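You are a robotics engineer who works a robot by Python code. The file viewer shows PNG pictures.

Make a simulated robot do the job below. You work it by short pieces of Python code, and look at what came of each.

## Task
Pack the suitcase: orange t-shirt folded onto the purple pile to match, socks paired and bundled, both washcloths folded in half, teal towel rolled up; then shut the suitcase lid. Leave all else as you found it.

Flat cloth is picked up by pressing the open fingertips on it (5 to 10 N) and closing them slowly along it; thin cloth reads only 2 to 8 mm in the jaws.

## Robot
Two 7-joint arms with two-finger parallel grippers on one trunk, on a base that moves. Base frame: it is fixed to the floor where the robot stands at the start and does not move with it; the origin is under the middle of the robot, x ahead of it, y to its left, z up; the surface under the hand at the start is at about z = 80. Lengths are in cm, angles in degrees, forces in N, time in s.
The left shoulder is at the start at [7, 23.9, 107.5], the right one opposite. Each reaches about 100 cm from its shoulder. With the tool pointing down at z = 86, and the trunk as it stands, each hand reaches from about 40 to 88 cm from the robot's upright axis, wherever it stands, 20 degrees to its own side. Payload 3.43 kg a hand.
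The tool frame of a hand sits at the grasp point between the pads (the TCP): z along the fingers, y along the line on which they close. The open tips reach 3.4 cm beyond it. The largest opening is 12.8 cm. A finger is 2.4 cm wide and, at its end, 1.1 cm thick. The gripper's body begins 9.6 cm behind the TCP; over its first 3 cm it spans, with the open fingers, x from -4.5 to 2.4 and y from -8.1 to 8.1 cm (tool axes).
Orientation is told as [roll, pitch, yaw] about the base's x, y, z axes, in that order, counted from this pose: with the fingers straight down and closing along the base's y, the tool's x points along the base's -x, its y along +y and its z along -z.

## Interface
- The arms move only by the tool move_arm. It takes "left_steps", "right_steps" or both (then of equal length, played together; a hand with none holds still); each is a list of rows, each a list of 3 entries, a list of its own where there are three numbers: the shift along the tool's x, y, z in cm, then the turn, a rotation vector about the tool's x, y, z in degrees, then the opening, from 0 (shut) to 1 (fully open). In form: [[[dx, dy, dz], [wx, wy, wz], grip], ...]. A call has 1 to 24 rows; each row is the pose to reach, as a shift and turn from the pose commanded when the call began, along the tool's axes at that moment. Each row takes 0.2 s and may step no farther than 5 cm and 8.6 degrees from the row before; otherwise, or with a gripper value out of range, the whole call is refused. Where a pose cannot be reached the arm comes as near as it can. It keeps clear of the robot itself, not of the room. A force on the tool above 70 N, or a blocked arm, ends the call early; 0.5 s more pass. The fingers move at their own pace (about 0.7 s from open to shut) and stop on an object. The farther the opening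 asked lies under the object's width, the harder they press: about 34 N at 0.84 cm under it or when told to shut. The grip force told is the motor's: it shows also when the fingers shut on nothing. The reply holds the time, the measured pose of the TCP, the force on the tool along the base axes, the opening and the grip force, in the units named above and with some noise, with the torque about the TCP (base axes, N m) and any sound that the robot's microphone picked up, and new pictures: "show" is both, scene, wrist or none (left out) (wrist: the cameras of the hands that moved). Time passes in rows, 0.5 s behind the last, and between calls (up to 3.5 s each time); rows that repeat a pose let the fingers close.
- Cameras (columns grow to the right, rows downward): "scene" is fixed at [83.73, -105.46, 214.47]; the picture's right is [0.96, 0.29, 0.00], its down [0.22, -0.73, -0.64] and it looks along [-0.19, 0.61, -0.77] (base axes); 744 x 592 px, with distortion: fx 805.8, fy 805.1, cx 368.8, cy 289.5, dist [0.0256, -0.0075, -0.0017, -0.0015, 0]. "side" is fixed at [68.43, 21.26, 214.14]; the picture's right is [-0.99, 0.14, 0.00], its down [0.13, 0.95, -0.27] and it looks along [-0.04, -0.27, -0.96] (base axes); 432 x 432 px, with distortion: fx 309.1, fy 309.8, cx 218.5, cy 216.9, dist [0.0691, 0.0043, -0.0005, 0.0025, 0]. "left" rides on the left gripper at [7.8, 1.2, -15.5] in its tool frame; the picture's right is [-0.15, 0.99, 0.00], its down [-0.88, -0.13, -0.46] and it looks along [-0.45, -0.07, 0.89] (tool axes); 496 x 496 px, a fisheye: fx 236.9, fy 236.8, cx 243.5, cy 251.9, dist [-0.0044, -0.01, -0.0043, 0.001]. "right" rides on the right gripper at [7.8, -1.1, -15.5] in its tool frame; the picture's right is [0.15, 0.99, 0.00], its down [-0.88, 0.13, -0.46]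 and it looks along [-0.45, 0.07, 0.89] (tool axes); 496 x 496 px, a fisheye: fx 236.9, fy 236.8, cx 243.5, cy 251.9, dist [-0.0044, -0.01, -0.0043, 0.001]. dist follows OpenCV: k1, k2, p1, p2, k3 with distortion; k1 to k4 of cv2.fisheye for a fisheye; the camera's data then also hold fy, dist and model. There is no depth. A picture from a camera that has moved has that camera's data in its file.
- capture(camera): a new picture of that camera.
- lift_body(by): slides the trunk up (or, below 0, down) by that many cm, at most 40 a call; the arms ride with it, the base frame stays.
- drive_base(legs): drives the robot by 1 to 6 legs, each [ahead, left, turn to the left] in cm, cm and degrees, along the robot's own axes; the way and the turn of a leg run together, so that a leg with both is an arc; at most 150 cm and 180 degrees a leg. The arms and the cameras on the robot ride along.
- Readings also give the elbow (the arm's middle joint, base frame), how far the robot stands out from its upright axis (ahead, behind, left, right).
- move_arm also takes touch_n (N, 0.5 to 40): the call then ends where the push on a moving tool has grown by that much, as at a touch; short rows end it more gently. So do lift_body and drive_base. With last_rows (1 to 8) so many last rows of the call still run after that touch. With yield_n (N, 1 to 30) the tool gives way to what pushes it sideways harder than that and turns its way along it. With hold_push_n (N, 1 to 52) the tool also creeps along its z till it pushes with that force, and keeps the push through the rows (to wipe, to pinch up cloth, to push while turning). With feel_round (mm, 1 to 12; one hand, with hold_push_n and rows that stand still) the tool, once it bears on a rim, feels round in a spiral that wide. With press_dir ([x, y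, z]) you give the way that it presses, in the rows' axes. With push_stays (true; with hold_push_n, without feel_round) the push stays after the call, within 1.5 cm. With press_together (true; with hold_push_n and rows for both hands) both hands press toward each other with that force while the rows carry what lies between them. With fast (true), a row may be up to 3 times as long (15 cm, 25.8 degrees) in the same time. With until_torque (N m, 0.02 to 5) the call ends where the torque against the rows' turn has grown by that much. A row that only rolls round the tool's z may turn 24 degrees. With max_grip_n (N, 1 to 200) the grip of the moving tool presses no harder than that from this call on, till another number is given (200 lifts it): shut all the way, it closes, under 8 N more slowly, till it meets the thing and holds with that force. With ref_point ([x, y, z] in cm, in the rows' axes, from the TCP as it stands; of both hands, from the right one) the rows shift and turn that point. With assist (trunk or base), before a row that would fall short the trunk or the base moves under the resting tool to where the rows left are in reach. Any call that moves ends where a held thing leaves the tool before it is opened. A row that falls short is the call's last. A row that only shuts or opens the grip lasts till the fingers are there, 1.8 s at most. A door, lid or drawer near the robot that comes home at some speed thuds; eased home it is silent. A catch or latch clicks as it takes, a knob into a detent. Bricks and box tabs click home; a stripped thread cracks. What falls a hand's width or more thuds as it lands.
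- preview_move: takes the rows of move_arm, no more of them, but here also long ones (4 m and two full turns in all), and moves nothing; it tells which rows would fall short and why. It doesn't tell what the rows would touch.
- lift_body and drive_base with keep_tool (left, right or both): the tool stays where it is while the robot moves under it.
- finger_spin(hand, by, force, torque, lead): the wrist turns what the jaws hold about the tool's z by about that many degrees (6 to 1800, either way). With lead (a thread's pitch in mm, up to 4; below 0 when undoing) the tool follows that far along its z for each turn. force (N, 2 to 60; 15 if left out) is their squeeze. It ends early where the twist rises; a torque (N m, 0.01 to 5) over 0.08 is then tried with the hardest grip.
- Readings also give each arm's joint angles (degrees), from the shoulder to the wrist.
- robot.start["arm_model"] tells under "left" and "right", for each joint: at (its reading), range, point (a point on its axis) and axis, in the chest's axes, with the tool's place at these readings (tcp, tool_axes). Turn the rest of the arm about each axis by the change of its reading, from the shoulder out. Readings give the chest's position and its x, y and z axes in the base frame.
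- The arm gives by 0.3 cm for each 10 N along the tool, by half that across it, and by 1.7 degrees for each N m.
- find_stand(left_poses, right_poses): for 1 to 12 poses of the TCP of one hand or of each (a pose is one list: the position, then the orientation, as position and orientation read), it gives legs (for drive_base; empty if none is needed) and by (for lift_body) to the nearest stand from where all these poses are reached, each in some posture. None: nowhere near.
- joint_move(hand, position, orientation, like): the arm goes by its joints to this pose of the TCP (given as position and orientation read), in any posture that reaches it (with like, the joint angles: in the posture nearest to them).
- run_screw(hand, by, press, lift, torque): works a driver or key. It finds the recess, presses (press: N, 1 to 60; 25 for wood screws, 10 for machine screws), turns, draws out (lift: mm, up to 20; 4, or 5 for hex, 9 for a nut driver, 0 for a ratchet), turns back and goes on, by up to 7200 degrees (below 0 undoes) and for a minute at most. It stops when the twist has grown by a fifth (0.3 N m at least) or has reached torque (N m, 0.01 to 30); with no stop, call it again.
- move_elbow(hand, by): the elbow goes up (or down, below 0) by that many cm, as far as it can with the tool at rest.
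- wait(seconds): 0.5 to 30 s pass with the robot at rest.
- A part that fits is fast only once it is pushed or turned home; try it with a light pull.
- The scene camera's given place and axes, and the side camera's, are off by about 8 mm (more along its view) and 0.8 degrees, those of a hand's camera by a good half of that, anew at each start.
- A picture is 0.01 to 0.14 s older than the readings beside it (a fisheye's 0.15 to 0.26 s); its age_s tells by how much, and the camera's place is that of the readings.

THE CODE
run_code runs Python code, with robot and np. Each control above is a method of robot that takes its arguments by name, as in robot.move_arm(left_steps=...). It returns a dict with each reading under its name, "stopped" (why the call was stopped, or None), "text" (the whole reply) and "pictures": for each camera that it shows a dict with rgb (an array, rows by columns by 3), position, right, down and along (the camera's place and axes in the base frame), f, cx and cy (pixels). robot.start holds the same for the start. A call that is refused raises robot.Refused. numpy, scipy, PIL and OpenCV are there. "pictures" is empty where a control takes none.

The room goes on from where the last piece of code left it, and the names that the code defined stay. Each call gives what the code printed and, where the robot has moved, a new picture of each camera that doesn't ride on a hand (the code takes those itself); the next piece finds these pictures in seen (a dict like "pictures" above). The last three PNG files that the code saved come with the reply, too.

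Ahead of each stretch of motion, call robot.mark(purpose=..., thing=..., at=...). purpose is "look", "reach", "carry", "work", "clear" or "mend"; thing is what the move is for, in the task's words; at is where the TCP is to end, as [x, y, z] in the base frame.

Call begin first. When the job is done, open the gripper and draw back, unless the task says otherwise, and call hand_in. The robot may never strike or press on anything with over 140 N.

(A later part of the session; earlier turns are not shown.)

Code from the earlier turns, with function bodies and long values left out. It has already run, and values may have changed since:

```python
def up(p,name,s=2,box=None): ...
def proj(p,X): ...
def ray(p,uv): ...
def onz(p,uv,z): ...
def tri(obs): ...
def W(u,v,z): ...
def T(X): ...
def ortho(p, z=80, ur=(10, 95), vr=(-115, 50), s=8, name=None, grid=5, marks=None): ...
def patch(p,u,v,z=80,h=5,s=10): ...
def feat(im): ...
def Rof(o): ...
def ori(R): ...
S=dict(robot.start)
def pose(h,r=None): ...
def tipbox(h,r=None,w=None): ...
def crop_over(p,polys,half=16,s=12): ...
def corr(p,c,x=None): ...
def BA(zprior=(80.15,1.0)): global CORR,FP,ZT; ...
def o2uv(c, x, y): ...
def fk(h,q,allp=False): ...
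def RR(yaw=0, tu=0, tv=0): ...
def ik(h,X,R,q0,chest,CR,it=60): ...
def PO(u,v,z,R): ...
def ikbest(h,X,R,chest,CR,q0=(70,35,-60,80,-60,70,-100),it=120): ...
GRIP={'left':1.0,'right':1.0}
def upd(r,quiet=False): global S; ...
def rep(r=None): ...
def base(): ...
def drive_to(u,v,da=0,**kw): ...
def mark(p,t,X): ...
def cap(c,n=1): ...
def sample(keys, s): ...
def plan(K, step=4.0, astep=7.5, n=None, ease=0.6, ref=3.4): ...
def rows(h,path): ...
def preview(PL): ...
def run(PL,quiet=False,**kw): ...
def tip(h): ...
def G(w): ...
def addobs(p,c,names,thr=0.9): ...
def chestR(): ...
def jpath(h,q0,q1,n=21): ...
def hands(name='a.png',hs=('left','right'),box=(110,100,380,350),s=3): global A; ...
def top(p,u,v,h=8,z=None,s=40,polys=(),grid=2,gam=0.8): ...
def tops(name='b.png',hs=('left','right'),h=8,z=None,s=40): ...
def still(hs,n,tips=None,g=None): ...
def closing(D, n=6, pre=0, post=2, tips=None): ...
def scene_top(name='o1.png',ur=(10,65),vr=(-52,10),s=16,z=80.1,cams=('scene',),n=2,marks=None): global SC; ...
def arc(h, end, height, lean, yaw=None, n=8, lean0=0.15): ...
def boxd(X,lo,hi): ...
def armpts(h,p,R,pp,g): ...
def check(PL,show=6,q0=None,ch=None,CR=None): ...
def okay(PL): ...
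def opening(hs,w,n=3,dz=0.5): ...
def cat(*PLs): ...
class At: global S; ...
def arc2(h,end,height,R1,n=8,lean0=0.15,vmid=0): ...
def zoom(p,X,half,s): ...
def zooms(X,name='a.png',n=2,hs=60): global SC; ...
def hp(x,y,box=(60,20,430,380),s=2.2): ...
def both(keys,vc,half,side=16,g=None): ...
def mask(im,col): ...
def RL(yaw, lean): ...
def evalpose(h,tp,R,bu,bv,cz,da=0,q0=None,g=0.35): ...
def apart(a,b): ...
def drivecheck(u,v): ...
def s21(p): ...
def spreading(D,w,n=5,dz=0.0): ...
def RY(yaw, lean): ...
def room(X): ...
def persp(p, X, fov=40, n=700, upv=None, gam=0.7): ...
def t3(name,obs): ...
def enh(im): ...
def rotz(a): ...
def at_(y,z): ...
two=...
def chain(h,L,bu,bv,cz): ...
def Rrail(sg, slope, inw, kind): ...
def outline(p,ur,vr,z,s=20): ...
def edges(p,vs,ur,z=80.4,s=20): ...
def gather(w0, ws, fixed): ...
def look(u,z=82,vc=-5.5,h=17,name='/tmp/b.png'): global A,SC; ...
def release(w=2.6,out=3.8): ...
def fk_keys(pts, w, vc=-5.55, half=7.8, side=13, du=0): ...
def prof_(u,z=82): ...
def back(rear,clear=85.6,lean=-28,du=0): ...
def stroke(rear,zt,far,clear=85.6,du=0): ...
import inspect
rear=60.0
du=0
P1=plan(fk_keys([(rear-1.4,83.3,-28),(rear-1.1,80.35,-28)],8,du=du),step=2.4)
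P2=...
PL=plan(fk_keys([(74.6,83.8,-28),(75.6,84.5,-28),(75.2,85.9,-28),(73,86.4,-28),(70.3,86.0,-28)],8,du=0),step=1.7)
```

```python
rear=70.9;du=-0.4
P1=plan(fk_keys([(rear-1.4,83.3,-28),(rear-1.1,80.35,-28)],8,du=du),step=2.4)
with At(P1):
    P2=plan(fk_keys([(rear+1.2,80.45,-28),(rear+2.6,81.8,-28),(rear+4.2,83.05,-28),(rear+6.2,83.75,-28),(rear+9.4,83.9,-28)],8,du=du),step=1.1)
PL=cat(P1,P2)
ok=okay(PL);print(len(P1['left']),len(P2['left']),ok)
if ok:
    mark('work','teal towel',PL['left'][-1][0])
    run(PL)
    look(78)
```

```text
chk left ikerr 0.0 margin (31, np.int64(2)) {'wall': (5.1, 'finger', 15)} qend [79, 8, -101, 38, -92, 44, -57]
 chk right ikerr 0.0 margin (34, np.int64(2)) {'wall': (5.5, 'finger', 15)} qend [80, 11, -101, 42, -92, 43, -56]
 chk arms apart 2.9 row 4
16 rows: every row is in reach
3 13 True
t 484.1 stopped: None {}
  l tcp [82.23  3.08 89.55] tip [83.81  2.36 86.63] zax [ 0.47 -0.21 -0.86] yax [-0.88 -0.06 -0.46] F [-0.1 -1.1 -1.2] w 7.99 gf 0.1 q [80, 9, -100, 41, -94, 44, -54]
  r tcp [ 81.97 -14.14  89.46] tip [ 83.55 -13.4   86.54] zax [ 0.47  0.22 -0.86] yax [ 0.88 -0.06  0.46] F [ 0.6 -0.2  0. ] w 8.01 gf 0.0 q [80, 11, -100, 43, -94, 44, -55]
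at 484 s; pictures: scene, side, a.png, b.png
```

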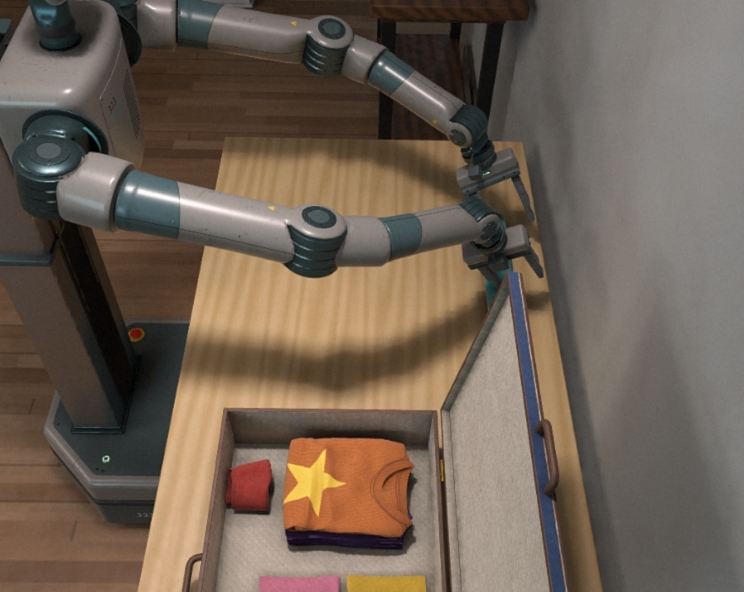

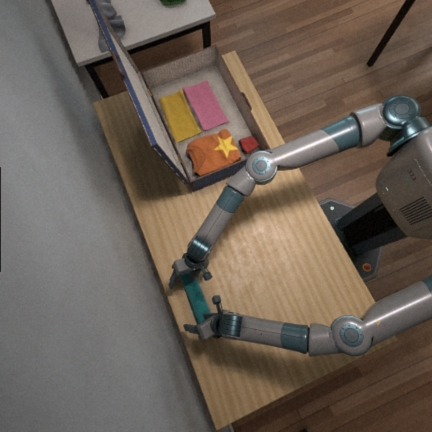

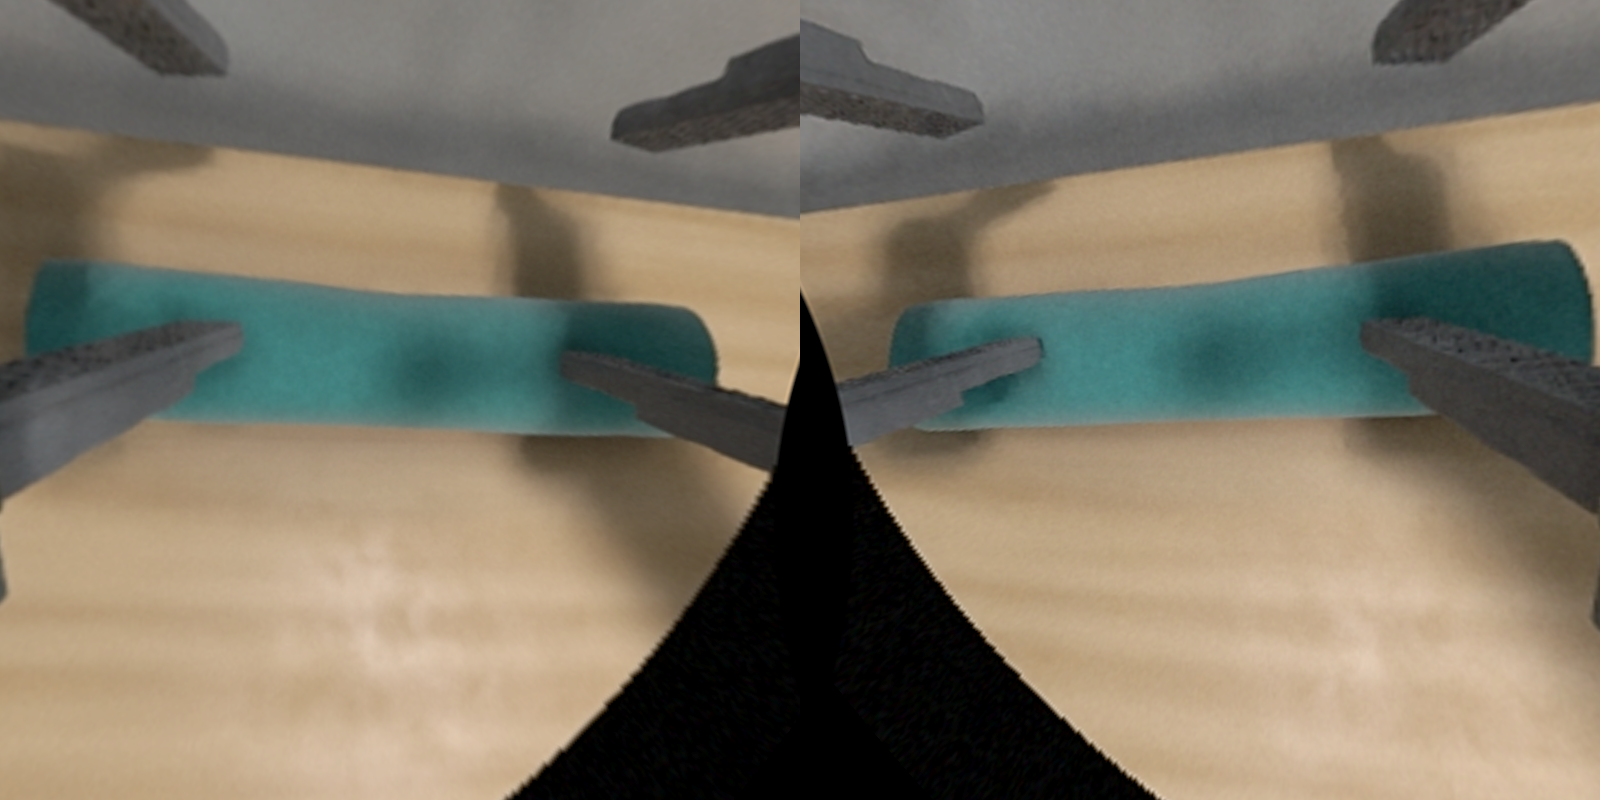

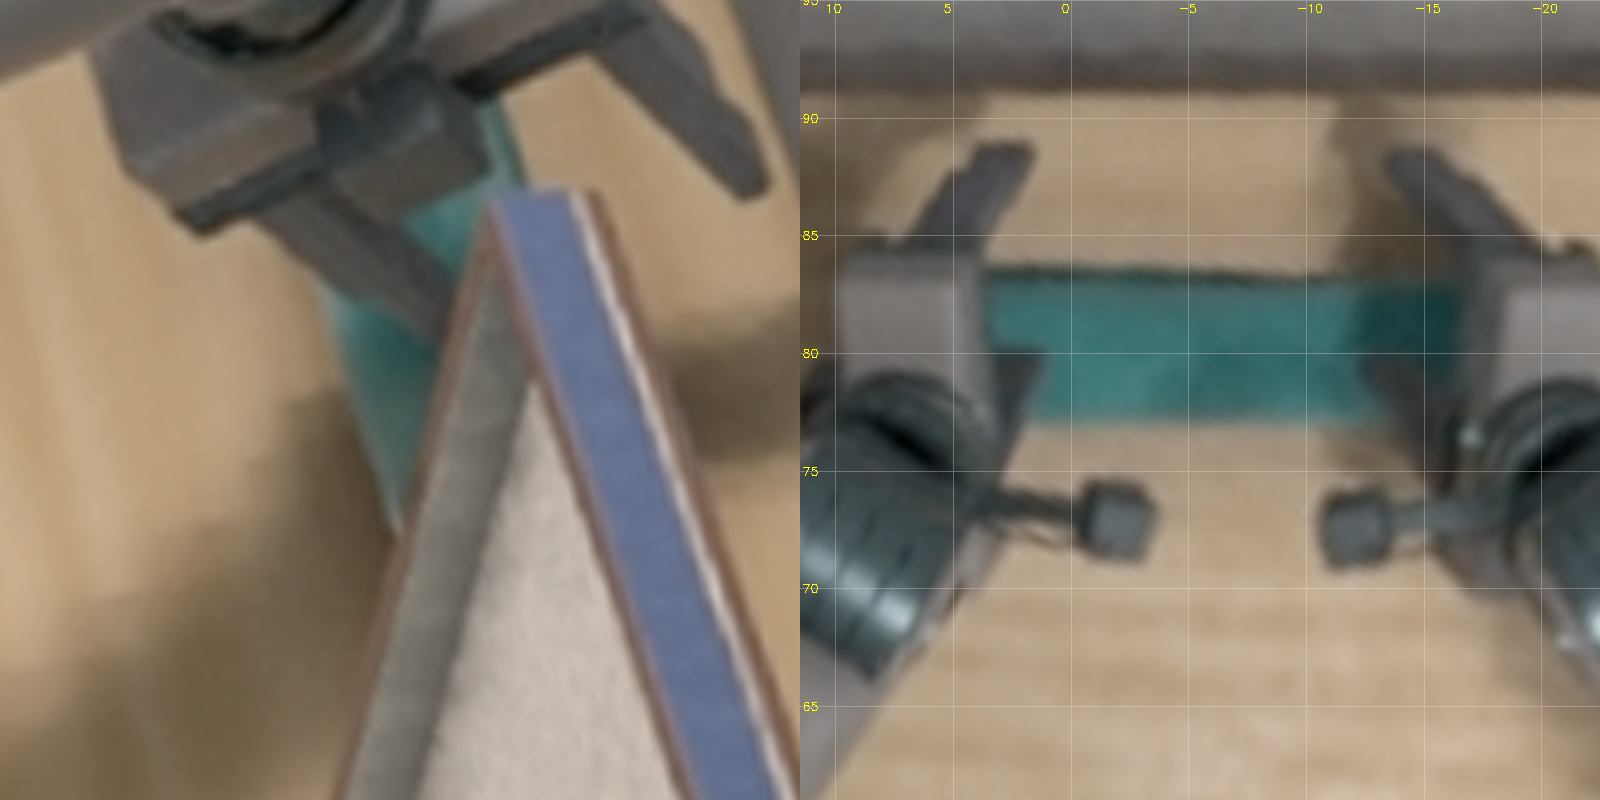

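```python
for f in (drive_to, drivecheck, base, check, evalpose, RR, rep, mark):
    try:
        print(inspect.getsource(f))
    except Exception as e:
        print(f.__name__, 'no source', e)
print(base())
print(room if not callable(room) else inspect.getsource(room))
scene_top('/tmp/a.png',ur=(20,70),vr=(-115,-45),s=12,z=81.5,cams=('side','scene'),n=3)
```

```text
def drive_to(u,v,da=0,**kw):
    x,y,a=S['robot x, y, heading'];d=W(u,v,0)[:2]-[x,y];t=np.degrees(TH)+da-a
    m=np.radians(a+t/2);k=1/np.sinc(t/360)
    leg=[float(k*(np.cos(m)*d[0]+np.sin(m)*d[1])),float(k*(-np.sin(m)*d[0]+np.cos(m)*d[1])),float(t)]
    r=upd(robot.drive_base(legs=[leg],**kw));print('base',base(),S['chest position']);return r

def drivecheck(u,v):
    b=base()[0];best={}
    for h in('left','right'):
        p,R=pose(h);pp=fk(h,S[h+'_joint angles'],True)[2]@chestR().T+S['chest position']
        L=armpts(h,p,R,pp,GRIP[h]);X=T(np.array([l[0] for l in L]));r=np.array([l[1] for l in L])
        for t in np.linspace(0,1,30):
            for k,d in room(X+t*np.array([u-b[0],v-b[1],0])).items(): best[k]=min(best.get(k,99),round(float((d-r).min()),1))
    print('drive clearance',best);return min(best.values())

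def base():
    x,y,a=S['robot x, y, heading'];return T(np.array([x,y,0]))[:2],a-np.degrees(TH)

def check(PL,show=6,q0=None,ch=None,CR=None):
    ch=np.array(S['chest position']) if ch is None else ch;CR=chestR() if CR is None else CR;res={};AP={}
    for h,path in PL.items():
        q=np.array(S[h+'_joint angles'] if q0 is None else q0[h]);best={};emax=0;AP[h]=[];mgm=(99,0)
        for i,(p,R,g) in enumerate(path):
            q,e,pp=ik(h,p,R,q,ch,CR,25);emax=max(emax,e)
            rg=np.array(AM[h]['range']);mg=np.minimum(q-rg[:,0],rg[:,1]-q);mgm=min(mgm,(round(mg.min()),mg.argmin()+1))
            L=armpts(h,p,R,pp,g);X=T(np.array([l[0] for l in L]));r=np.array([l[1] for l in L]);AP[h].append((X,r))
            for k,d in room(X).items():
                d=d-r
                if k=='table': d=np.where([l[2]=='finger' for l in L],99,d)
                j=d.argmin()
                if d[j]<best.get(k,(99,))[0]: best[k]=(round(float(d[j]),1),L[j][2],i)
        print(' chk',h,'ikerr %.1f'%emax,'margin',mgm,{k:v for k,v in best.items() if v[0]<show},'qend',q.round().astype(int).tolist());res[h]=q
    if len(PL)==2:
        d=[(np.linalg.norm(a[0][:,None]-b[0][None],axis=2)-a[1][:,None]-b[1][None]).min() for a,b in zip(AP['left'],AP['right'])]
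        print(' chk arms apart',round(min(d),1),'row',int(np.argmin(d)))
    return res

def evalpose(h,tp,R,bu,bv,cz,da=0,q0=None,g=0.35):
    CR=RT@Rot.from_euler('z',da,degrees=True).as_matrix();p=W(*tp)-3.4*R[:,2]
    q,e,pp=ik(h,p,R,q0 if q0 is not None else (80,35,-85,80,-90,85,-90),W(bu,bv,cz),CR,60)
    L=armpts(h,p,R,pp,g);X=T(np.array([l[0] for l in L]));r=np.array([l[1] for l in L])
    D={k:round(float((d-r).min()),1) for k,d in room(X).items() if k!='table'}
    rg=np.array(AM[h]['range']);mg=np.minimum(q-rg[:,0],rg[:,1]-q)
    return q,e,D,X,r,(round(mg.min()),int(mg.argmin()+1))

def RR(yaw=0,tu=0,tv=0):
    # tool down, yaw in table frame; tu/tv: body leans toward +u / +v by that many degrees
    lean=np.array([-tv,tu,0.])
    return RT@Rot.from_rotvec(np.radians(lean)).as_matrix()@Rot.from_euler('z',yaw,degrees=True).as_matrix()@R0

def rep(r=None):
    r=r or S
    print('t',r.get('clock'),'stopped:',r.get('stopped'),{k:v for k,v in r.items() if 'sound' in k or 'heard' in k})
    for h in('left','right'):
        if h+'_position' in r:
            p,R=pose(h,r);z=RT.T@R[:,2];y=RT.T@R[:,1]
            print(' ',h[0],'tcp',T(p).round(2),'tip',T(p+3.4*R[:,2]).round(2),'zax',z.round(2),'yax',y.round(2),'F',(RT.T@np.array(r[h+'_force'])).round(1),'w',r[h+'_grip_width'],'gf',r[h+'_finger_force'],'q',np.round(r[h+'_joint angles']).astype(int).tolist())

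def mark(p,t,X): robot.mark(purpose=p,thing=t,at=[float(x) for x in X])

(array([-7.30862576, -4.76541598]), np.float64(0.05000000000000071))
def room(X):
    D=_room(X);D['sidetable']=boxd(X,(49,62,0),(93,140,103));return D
at 484 s; pictures: a.png
```

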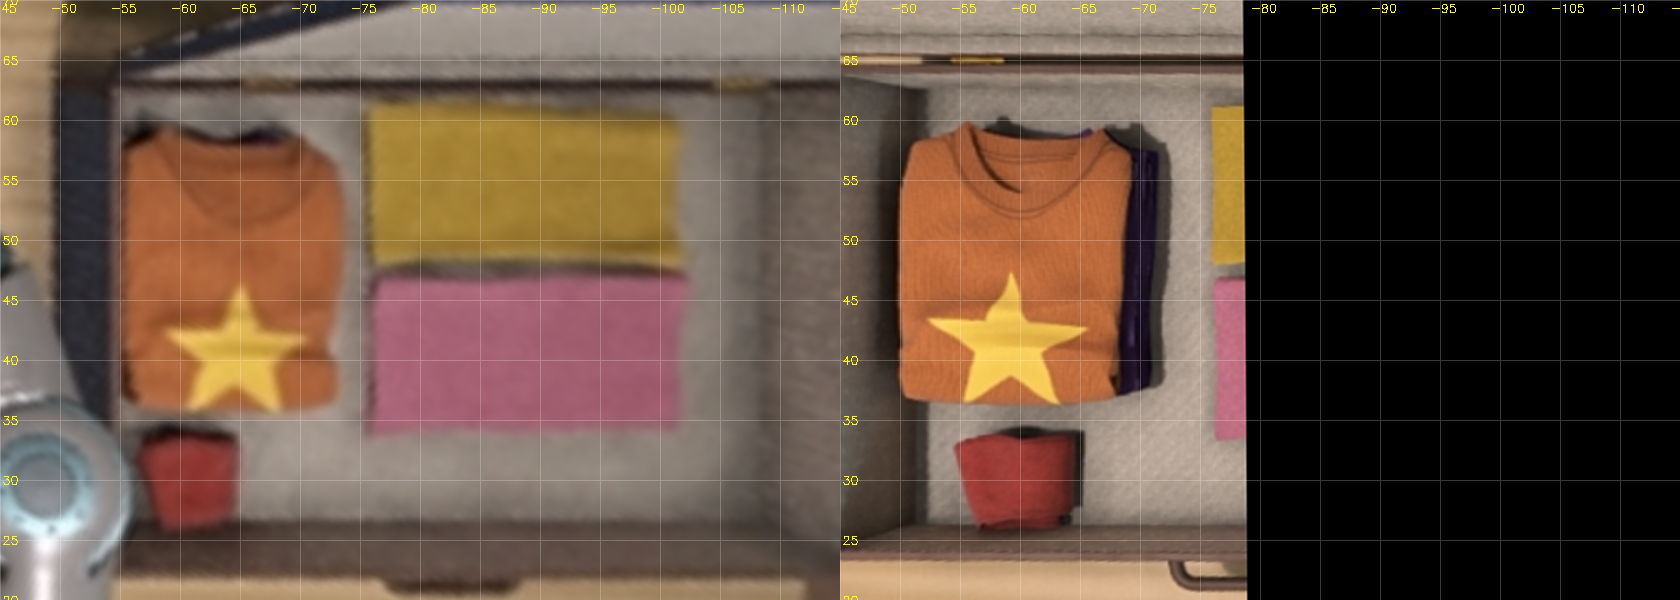

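```python
for h,sg in(('left',1),('right',-1)):
    q,e,D,X,r,mg=evalpose(h,(80.2,-5.6+sg*7.8,81.1),RR(90*sg,-8,13*sg),-2,-4.8,S['chest position'][2],q0=S[h+'_joint angles'],g=G(9))
    print(h,q.round(),round(e,2),D,mg)
mark('reach','teal towel',pose('left')[0])
drive_to(-2,-4.8,keep_tool='both')
```

```text
left [ 76.   6. -97.  32. -82.  61. -66.] 0.02 {'case': 48.6, 'lid': 46.4, 'wall': 6.5, 'sidetable': 37.4} (29, 2)
right [ 76.   8. -97.  34. -81.  61. -66.] 0.01 {'case': 24.6, 'lid': 19.4, 'wall': 6.5, 'sidetable': 69.3} (31, 2)
t 486.2 stopped: None {}
  l tcp [82.18  3.17 89.54] tip [83.77  2.44 86.62] zax [ 0.47 -0.21 -0.86] yax [-0.88 -0.06 -0.46] F [-0.2 -1.3 -0.9] w 7.99 gf 0.1 q [83, 17, -107, 62, -103, 42, -34]
  r tcp [ 81.96 -14.06  89.47] tip [ 83.55 -13.32  86.55] zax [ 0.47  0.22 -0.86] yax [ 0.88 -0.06  0.46] F [ 0.7 -0.4 -0.1] w 8.01 gf 0.1 q [83, 19, -107, 64, -104, 42, -35]
base (array([-2.49461608, -4.52896132]), np.float64(-0.25)) [-0.24, -4.94, 127.43]
at 486 s; pictures: scene, side
```

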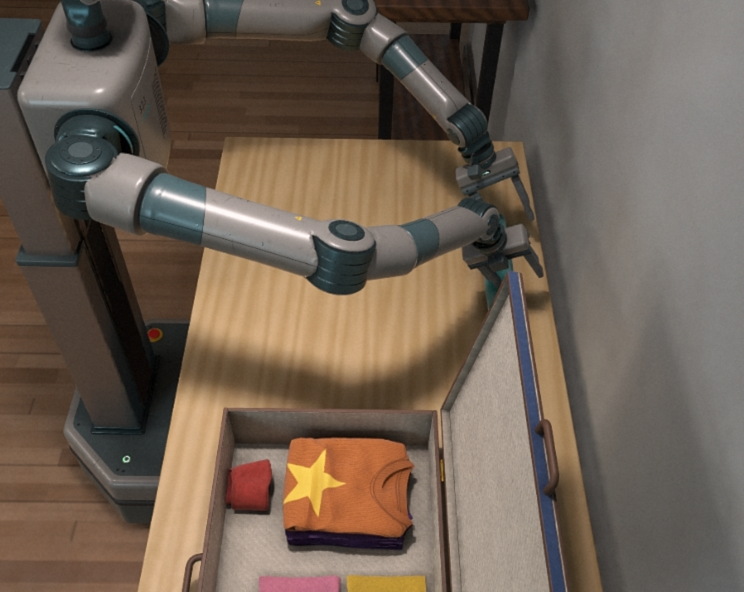

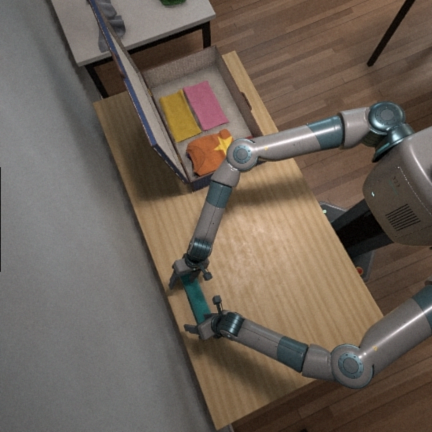

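```python
K=fk_keys([(80.6,85.6,-27)],8,du=-0.3)
K2=two([(82.2,88.3,-19),(80.2,86.3,-9)],-5.6,7.8,side=13,g=G(9.5),du=-0.2)
K={h:K[h]+K2[h] for h in K}
PL=plan(K,step=2.4,astep=6)
ok=okay(PL);print(len(PL['left']),ok)
if ok:
    mark('reach','teal towel',PL['left'][-1][0])
    run(PL)
    look(80)
```

```text
chk left ikerr 0.1 margin (34, np.int64(2)) {'wall': (4.7, 'finger', 1)} qend [82, 11, -101, 44, -81, 61, -58]
 chk right ikerr 0.0 margin (36, np.int64(2)) {'wall': (5.0, 'finger', 1)} qend [82, 13, -101, 46, -81, 61, -58]
 chk arms apart 2.9 row 0
5 rows: every row is in reach
5 True
t 487.9 stopped: None {}
  l tcp [79.64  2.94 89.64] tip [80.17  2.18 86.37] zax [ 0.15 -0.22 -0.96] yax [-0.99 -0.02 -0.15] F [ 0.6  0.4 -0.3] w 9.49 gf 0.0 q [82, 11, -100, 46, -82, 61, -57]
  r tcp [ 79.4  -14.13  89.62] tip [ 79.92 -13.37  86.35] zax [ 0.15  0.22 -0.96] yax [ 0.99 -0.02  0.15] F [ 0.2  0.1 -0.1] w 9.52 gf 0.1 q [82, 13, -100, 48, -82, 61, -57]
at 488 s; pictures: scene, side, a.png, b.png
```

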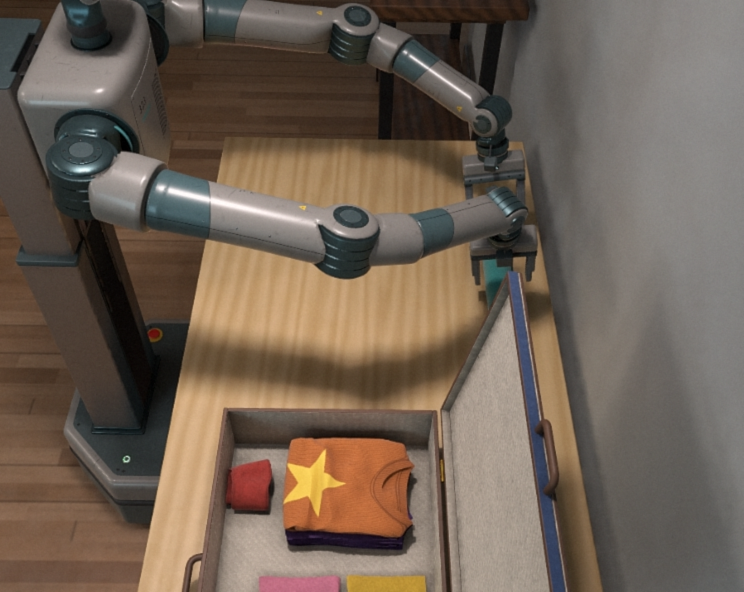

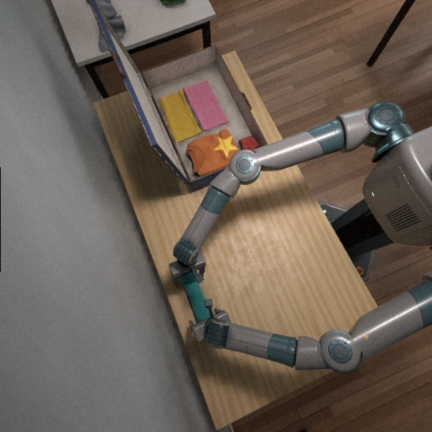

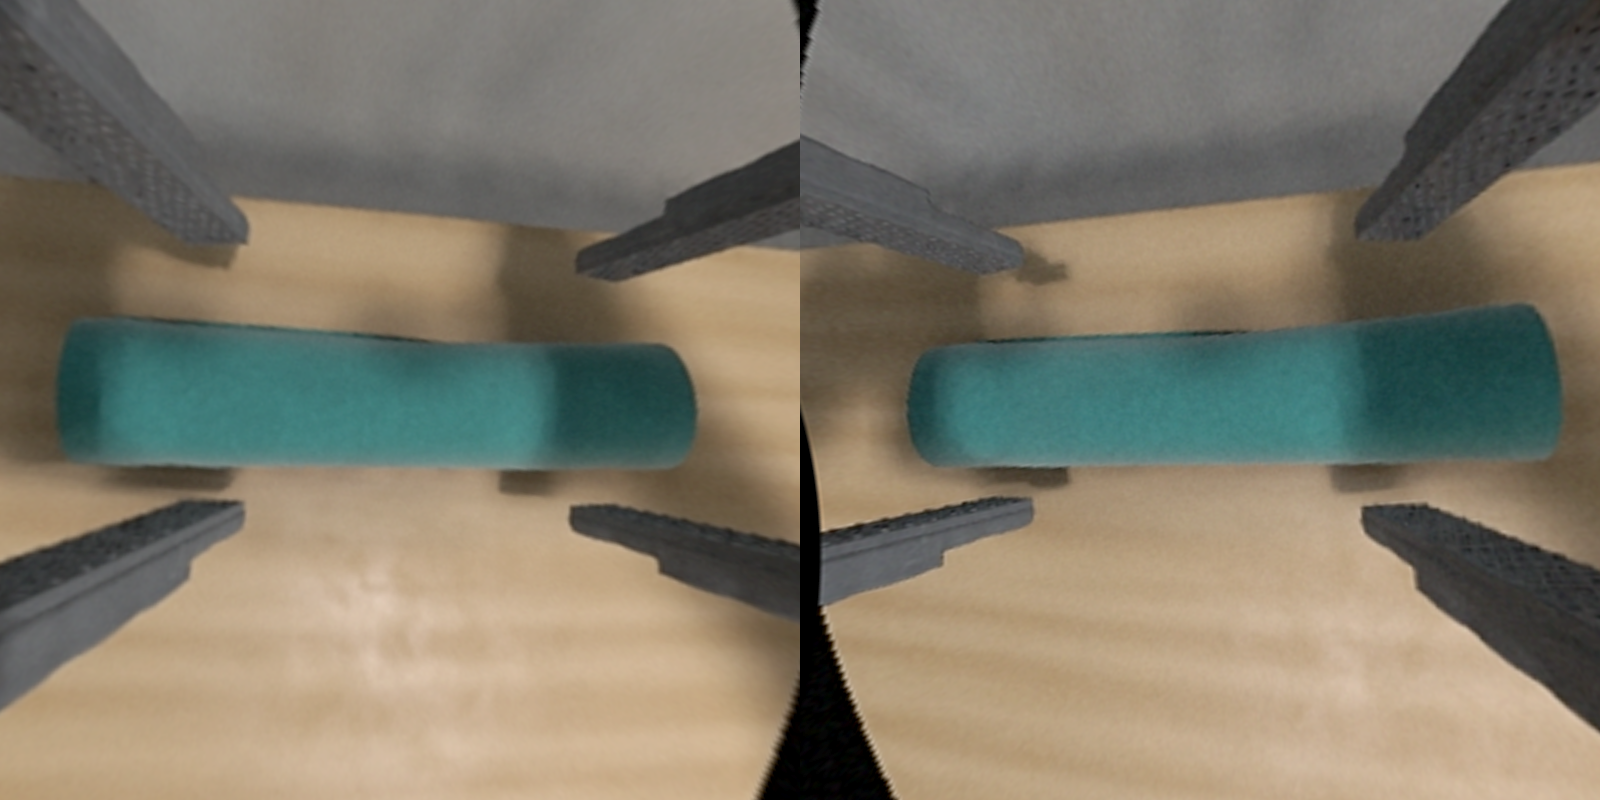

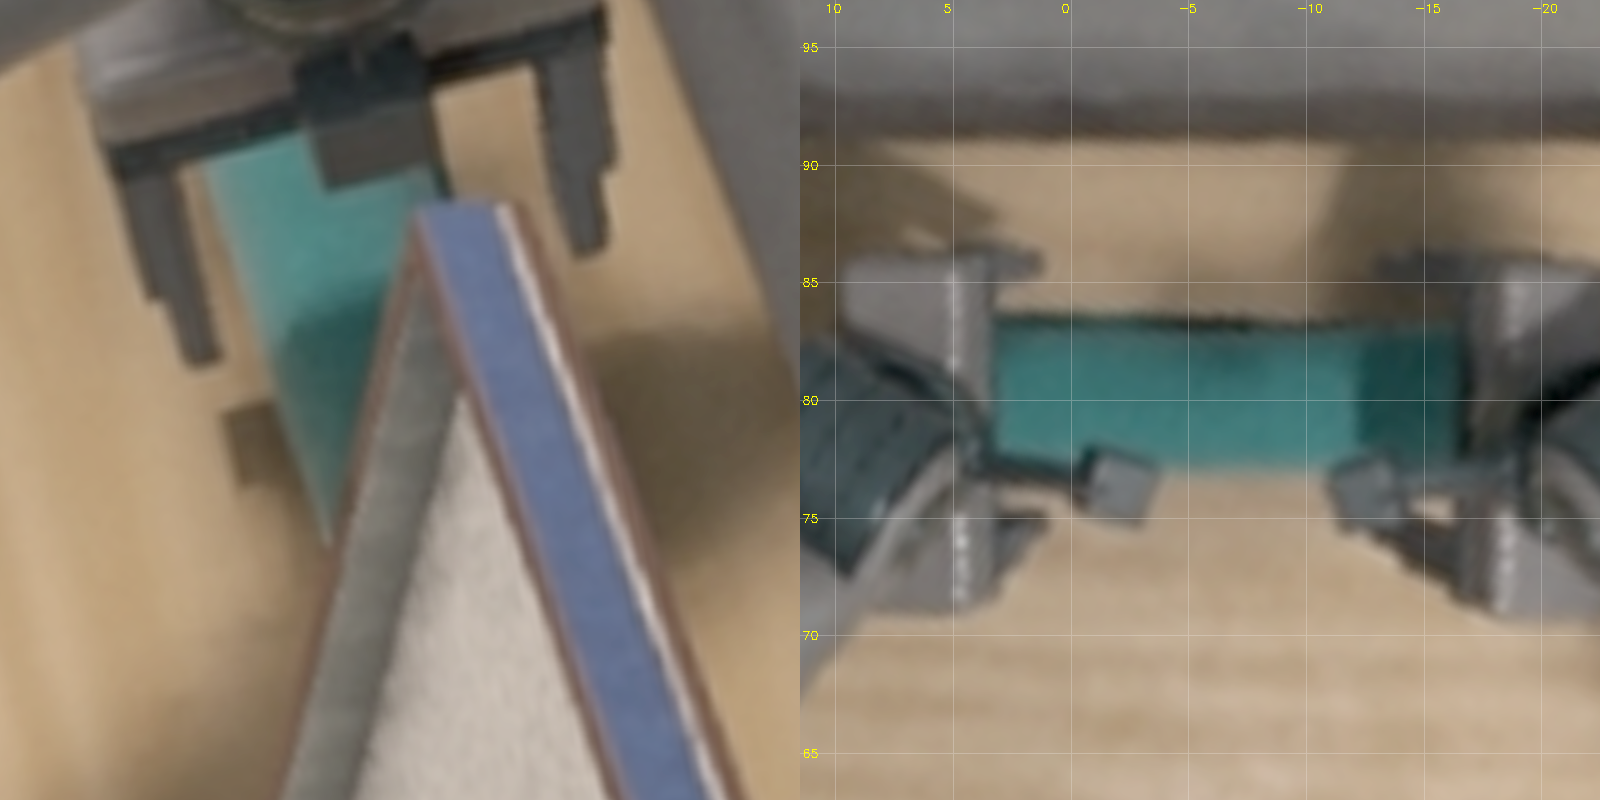

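```python
P1=plan(two([(80.1,81.45,-9)],-5.6,7.8,side=13,g=G(9.0),du=-0.2),step=2.0)
with At(P1):
    P2=plan(two([(80.1,80.95,-9)],-5.6,7.8,side=13,g=G(3.0),du=-0.2),n=6)
PL=cat(P1,P2)
PL={h:p+[p[-1]]*1 for h,p in PL.items()}
ok=okay(PL);print(len(PL['left']),ok)
if ok:
    mark('reach','teal towel',PL['left'][-1][0])
    run(PL,max_grip_n=6)
    look(80)
```

```text
chk left ikerr 0.0 margin (31, np.int64(2)) {} qend [77, 8, -100, 37, -81, 58, -62]
 chk right ikerr 0.0 margin (33, np.int64(2)) {} qend [77, 10, -100, 40, -81, 58, -63]
 chk arms apart 3.3 row 0
10 rows: every row is in reach
10 True
t 493.3 stopped: None {}
  l tcp [79.66  2.93 84.39] tip [80.19  2.15 81.12] zax [ 0.15 -0.23 -0.96] yax [-0.99 -0.02 -0.16] F [ 1. -1.  3.] w 3.8 gf 3.4 q [77, 9, -99, 39, -82, 58, -62]
  r tcp [ 79.51 -14.15  84.25] tip [ 80.03 -13.38  80.98] zax [ 0.15  0.23 -0.96] yax [ 0.99 -0.02  0.15] F [1.2 1.  3. ] w 3.07 gf 3.7 q [77, 10, -100, 40, -82, 58, -62]
at 493 s; pictures: scene, side, a.png, b.png
```

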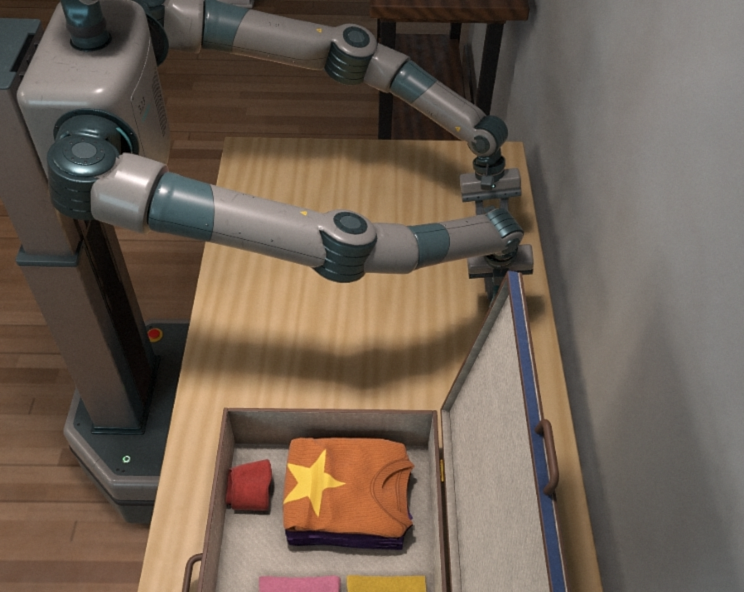

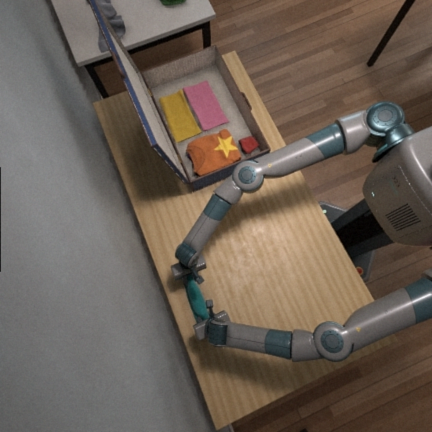

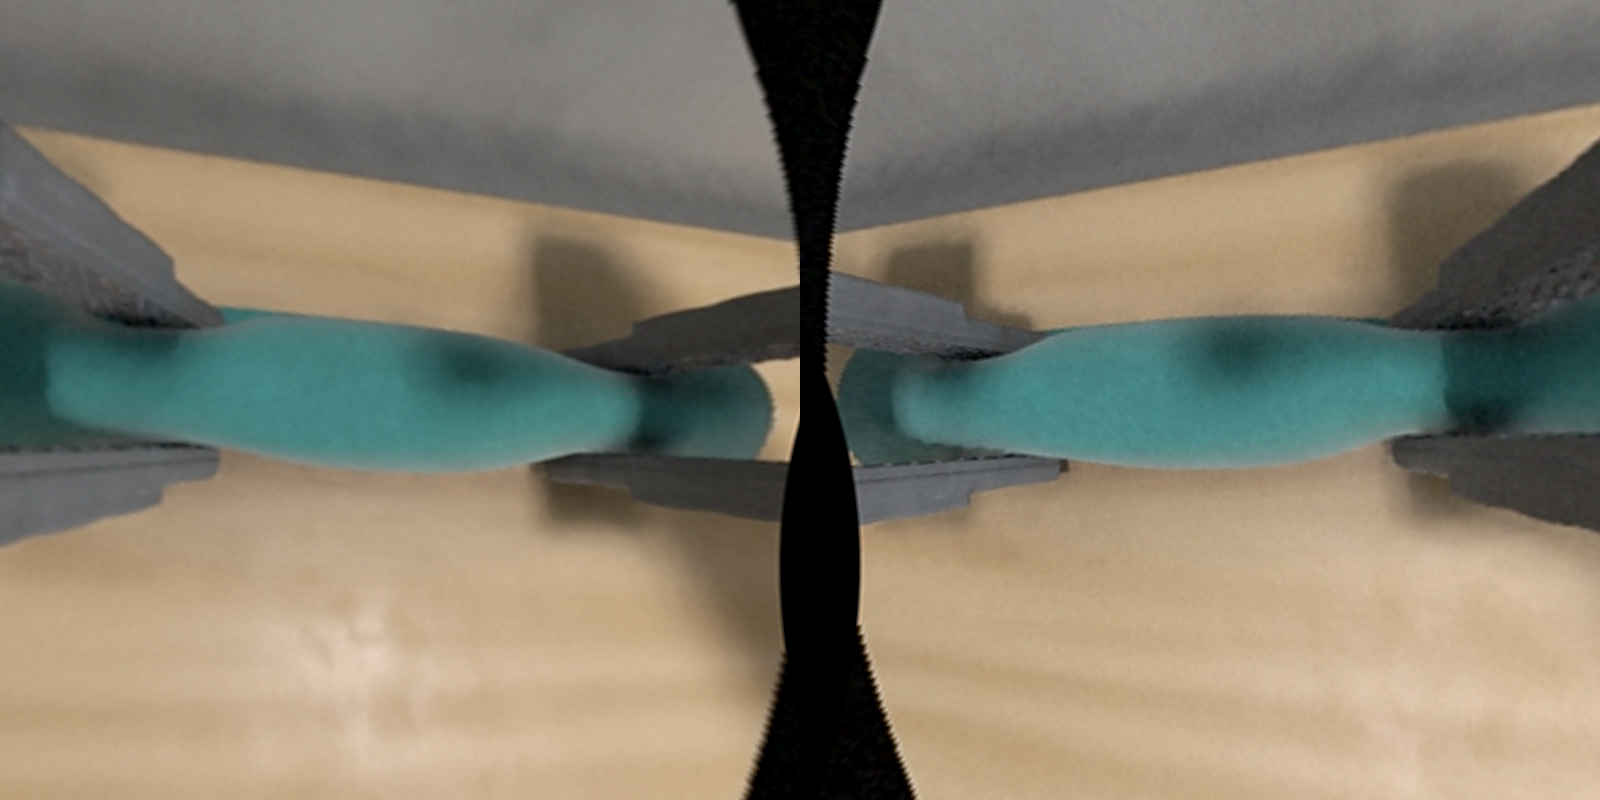

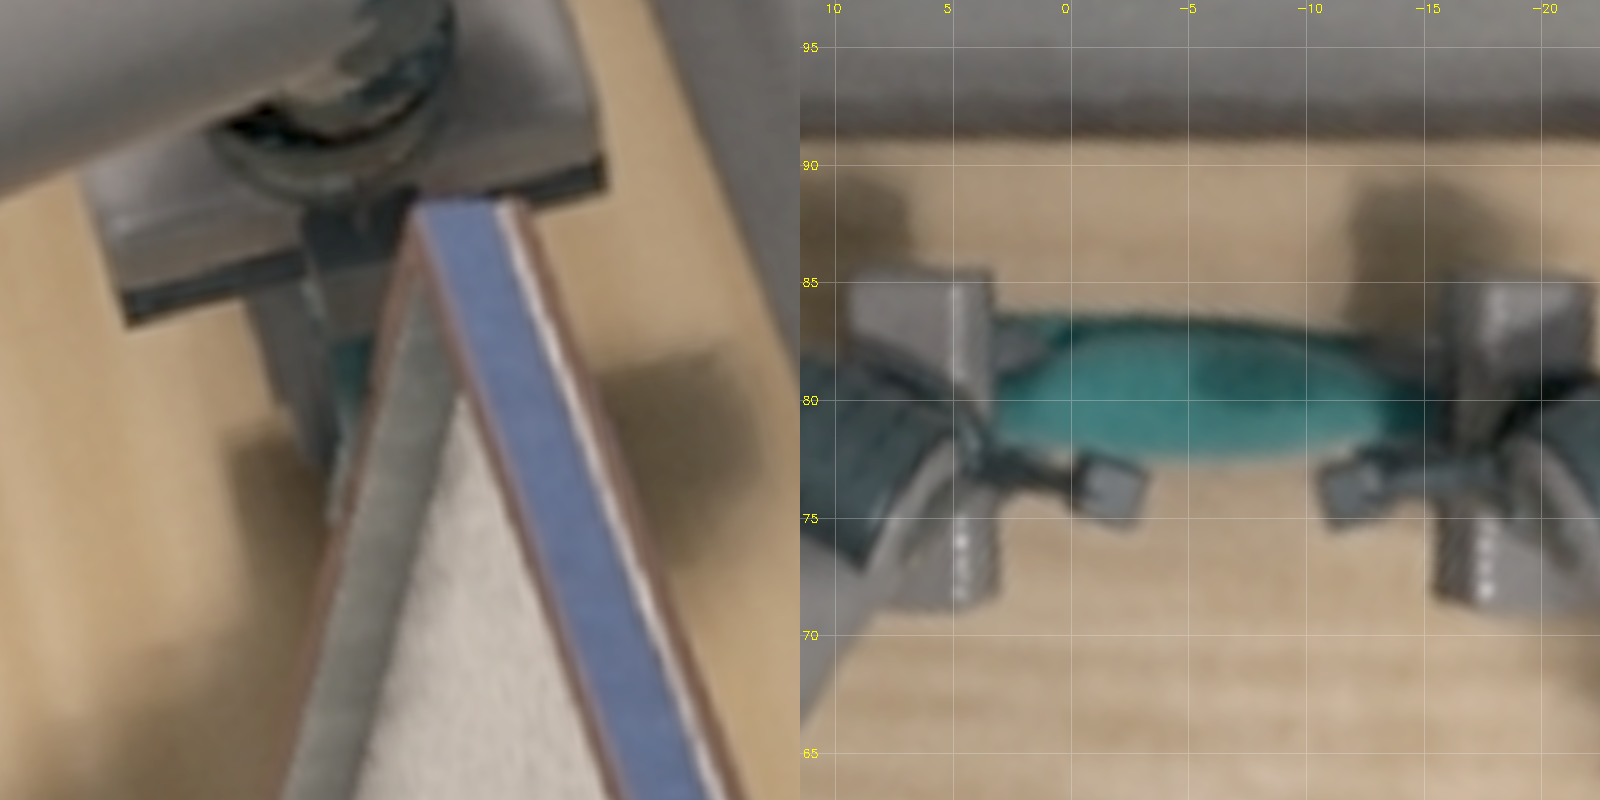

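```python
PL=plan(two([(79.6,85.5,-9),(74,92,-8),(58,98.5,-2),(43,100.5,5)],-5.6,7.8,side=13,g=G(3.0),du=-0.1),step=3.4,astep=5)
ok=okay(PL);print(len(PL['left']),ok)
if ok:
    mark('carry','teal towel',PL['left'][-1][0])
    run(PL)
    look(43,z=101)
    print(drivecheck(-10,-87.5))
```

```text
chk left ikerr 0.0 margin (19, np.int64(4)) {} qend [99, 35, -102, 125, -82, 67, -3]
 chk right ikerr 0.0 margin (18, np.int64(4)) {} qend [99, 38, -103, 126, -82, 68, -5]
 chk arms apart 3.3 row 1
15 rows: every row is in reach
15 True
t 495.1 stopped: stopped in row 6 (left hand): the held thing left the tool; the commanded pose is now the measured one {}
  l tcp [71.36  2.94 96.3 ] tip [71.79  2.2  93.01] zax [ 0.13 -0.22 -0.97] yax [-0.99 -0.02 -0.12] F [ 0.9 -0.5 -0.7] w 2.89 gf 2.5 q [90, 22, -103, 76, -85, 63, -37]
  r tcp [ 71.25 -14.12  96.48] tip [ 71.66 -13.38  93.19] zax [ 0.12  0.22 -0.97] yax [ 0.99 -0.01  0.12] F [ 0.5  1.2 -0.6] w 3.01 gf 1.7 q [90, 24, -103, 77, -85, 63, -39]
drive clearance {'case': 3.0, 'lid': -4.4, 'wall': 14.8, 'table': 14.7, 'sidetable': 31.3}
-4.4
at 497 s; pictures: scene, side, a.png, b.png
```

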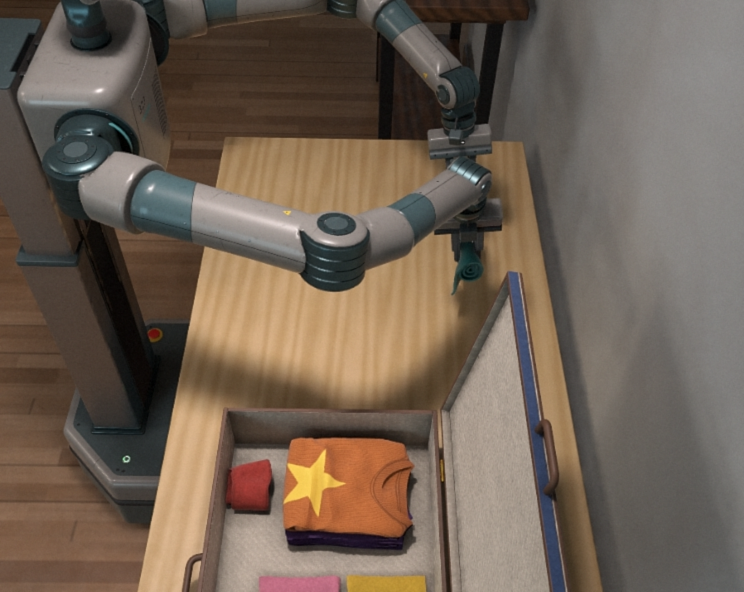

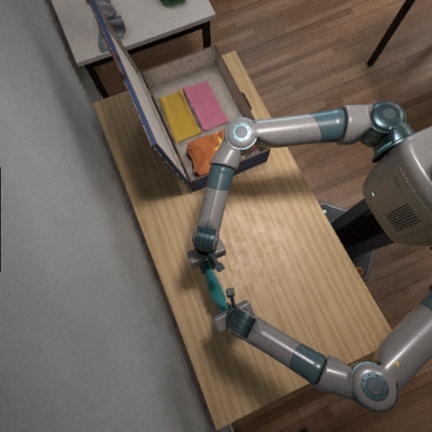

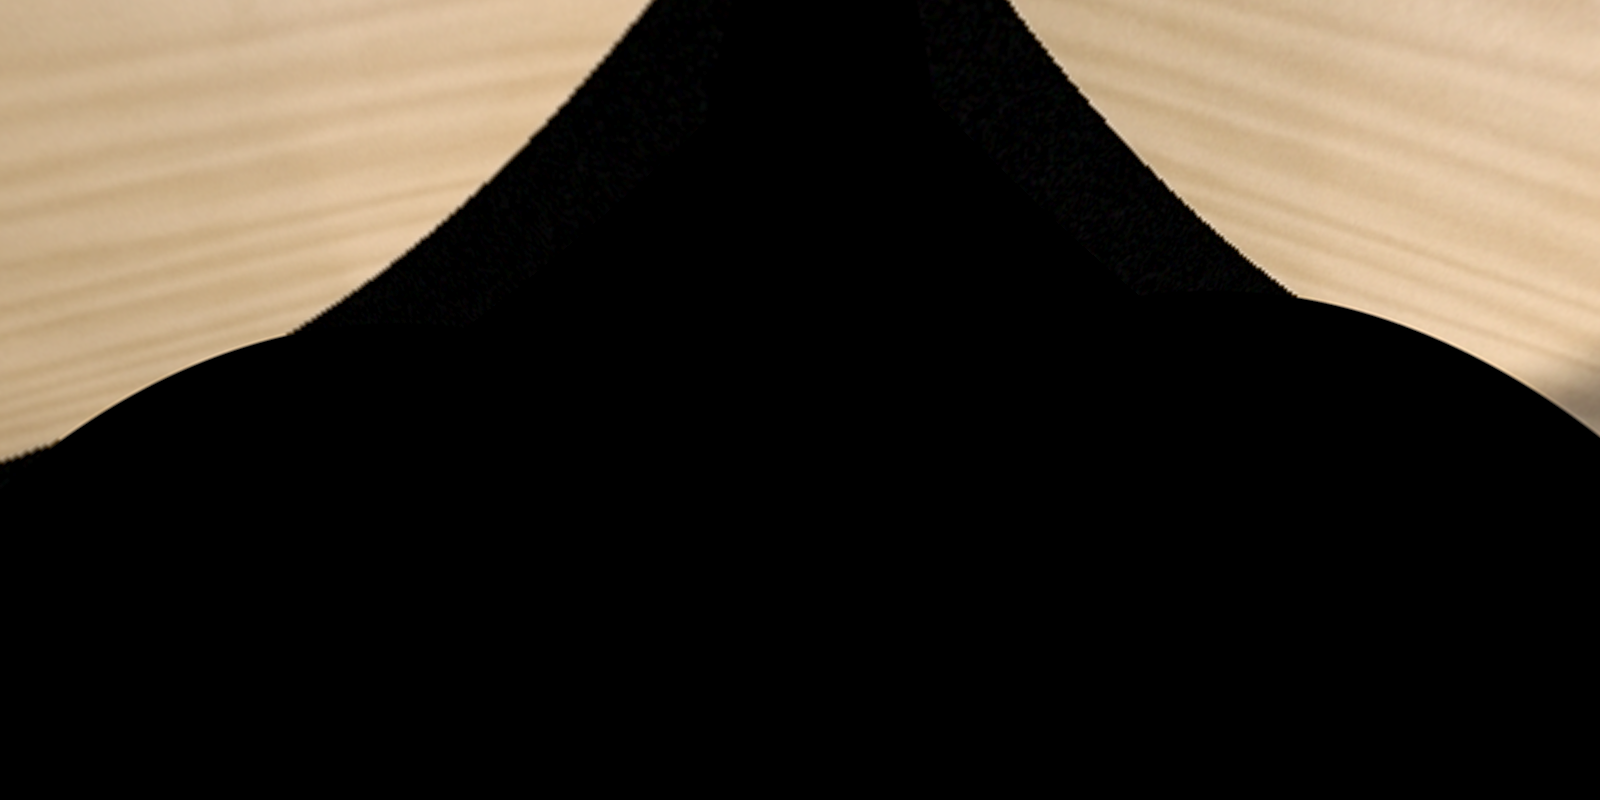

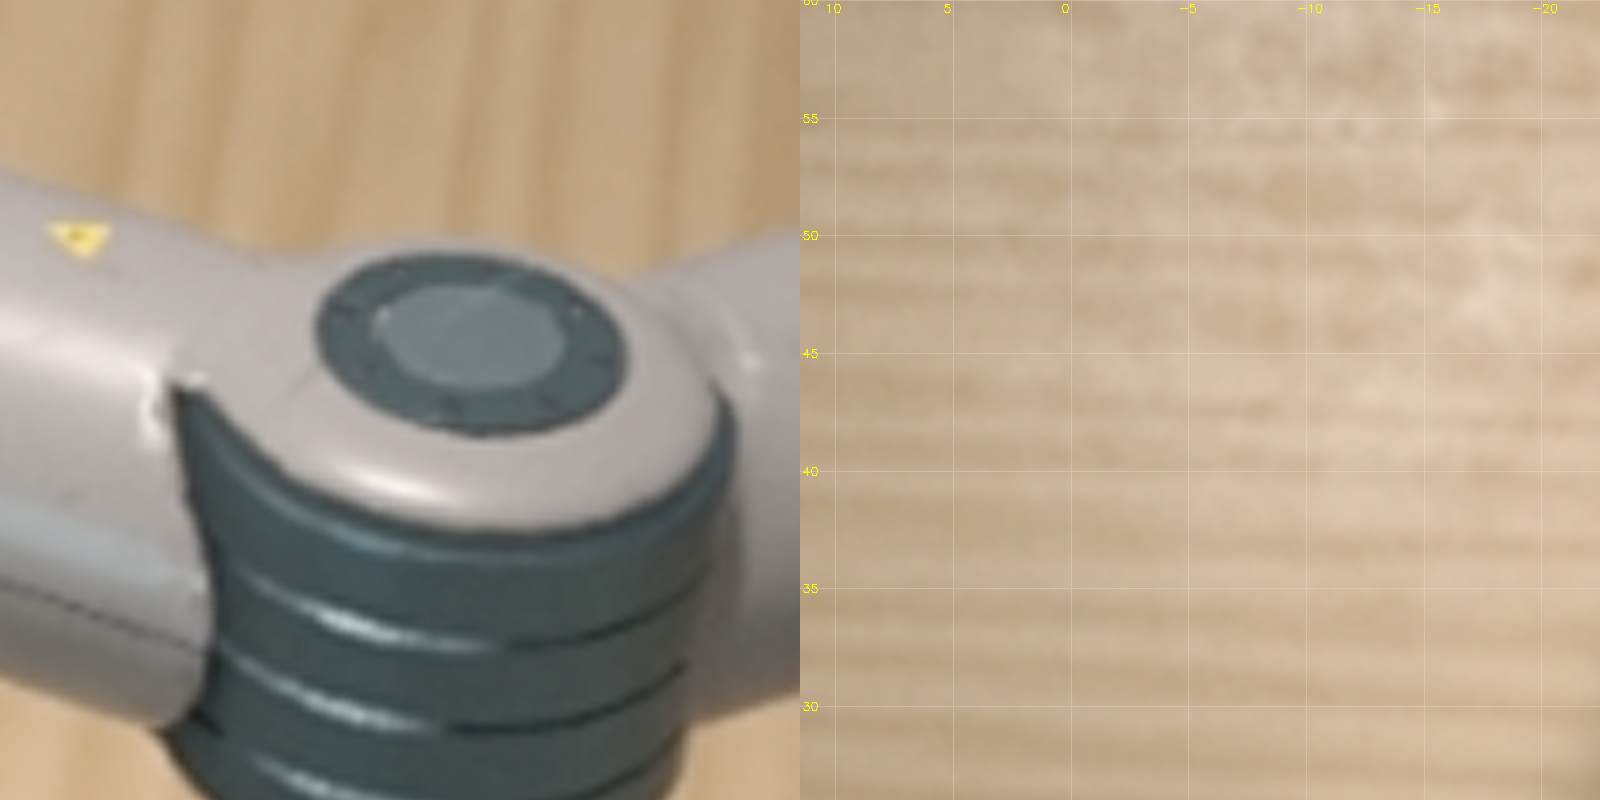

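```python
look(71.5,z=93)
print(GRIP)
```

```text
{'left': 0.234375, 'right': 0.234375}
at 497 s; pictures: a.png, b.png
```

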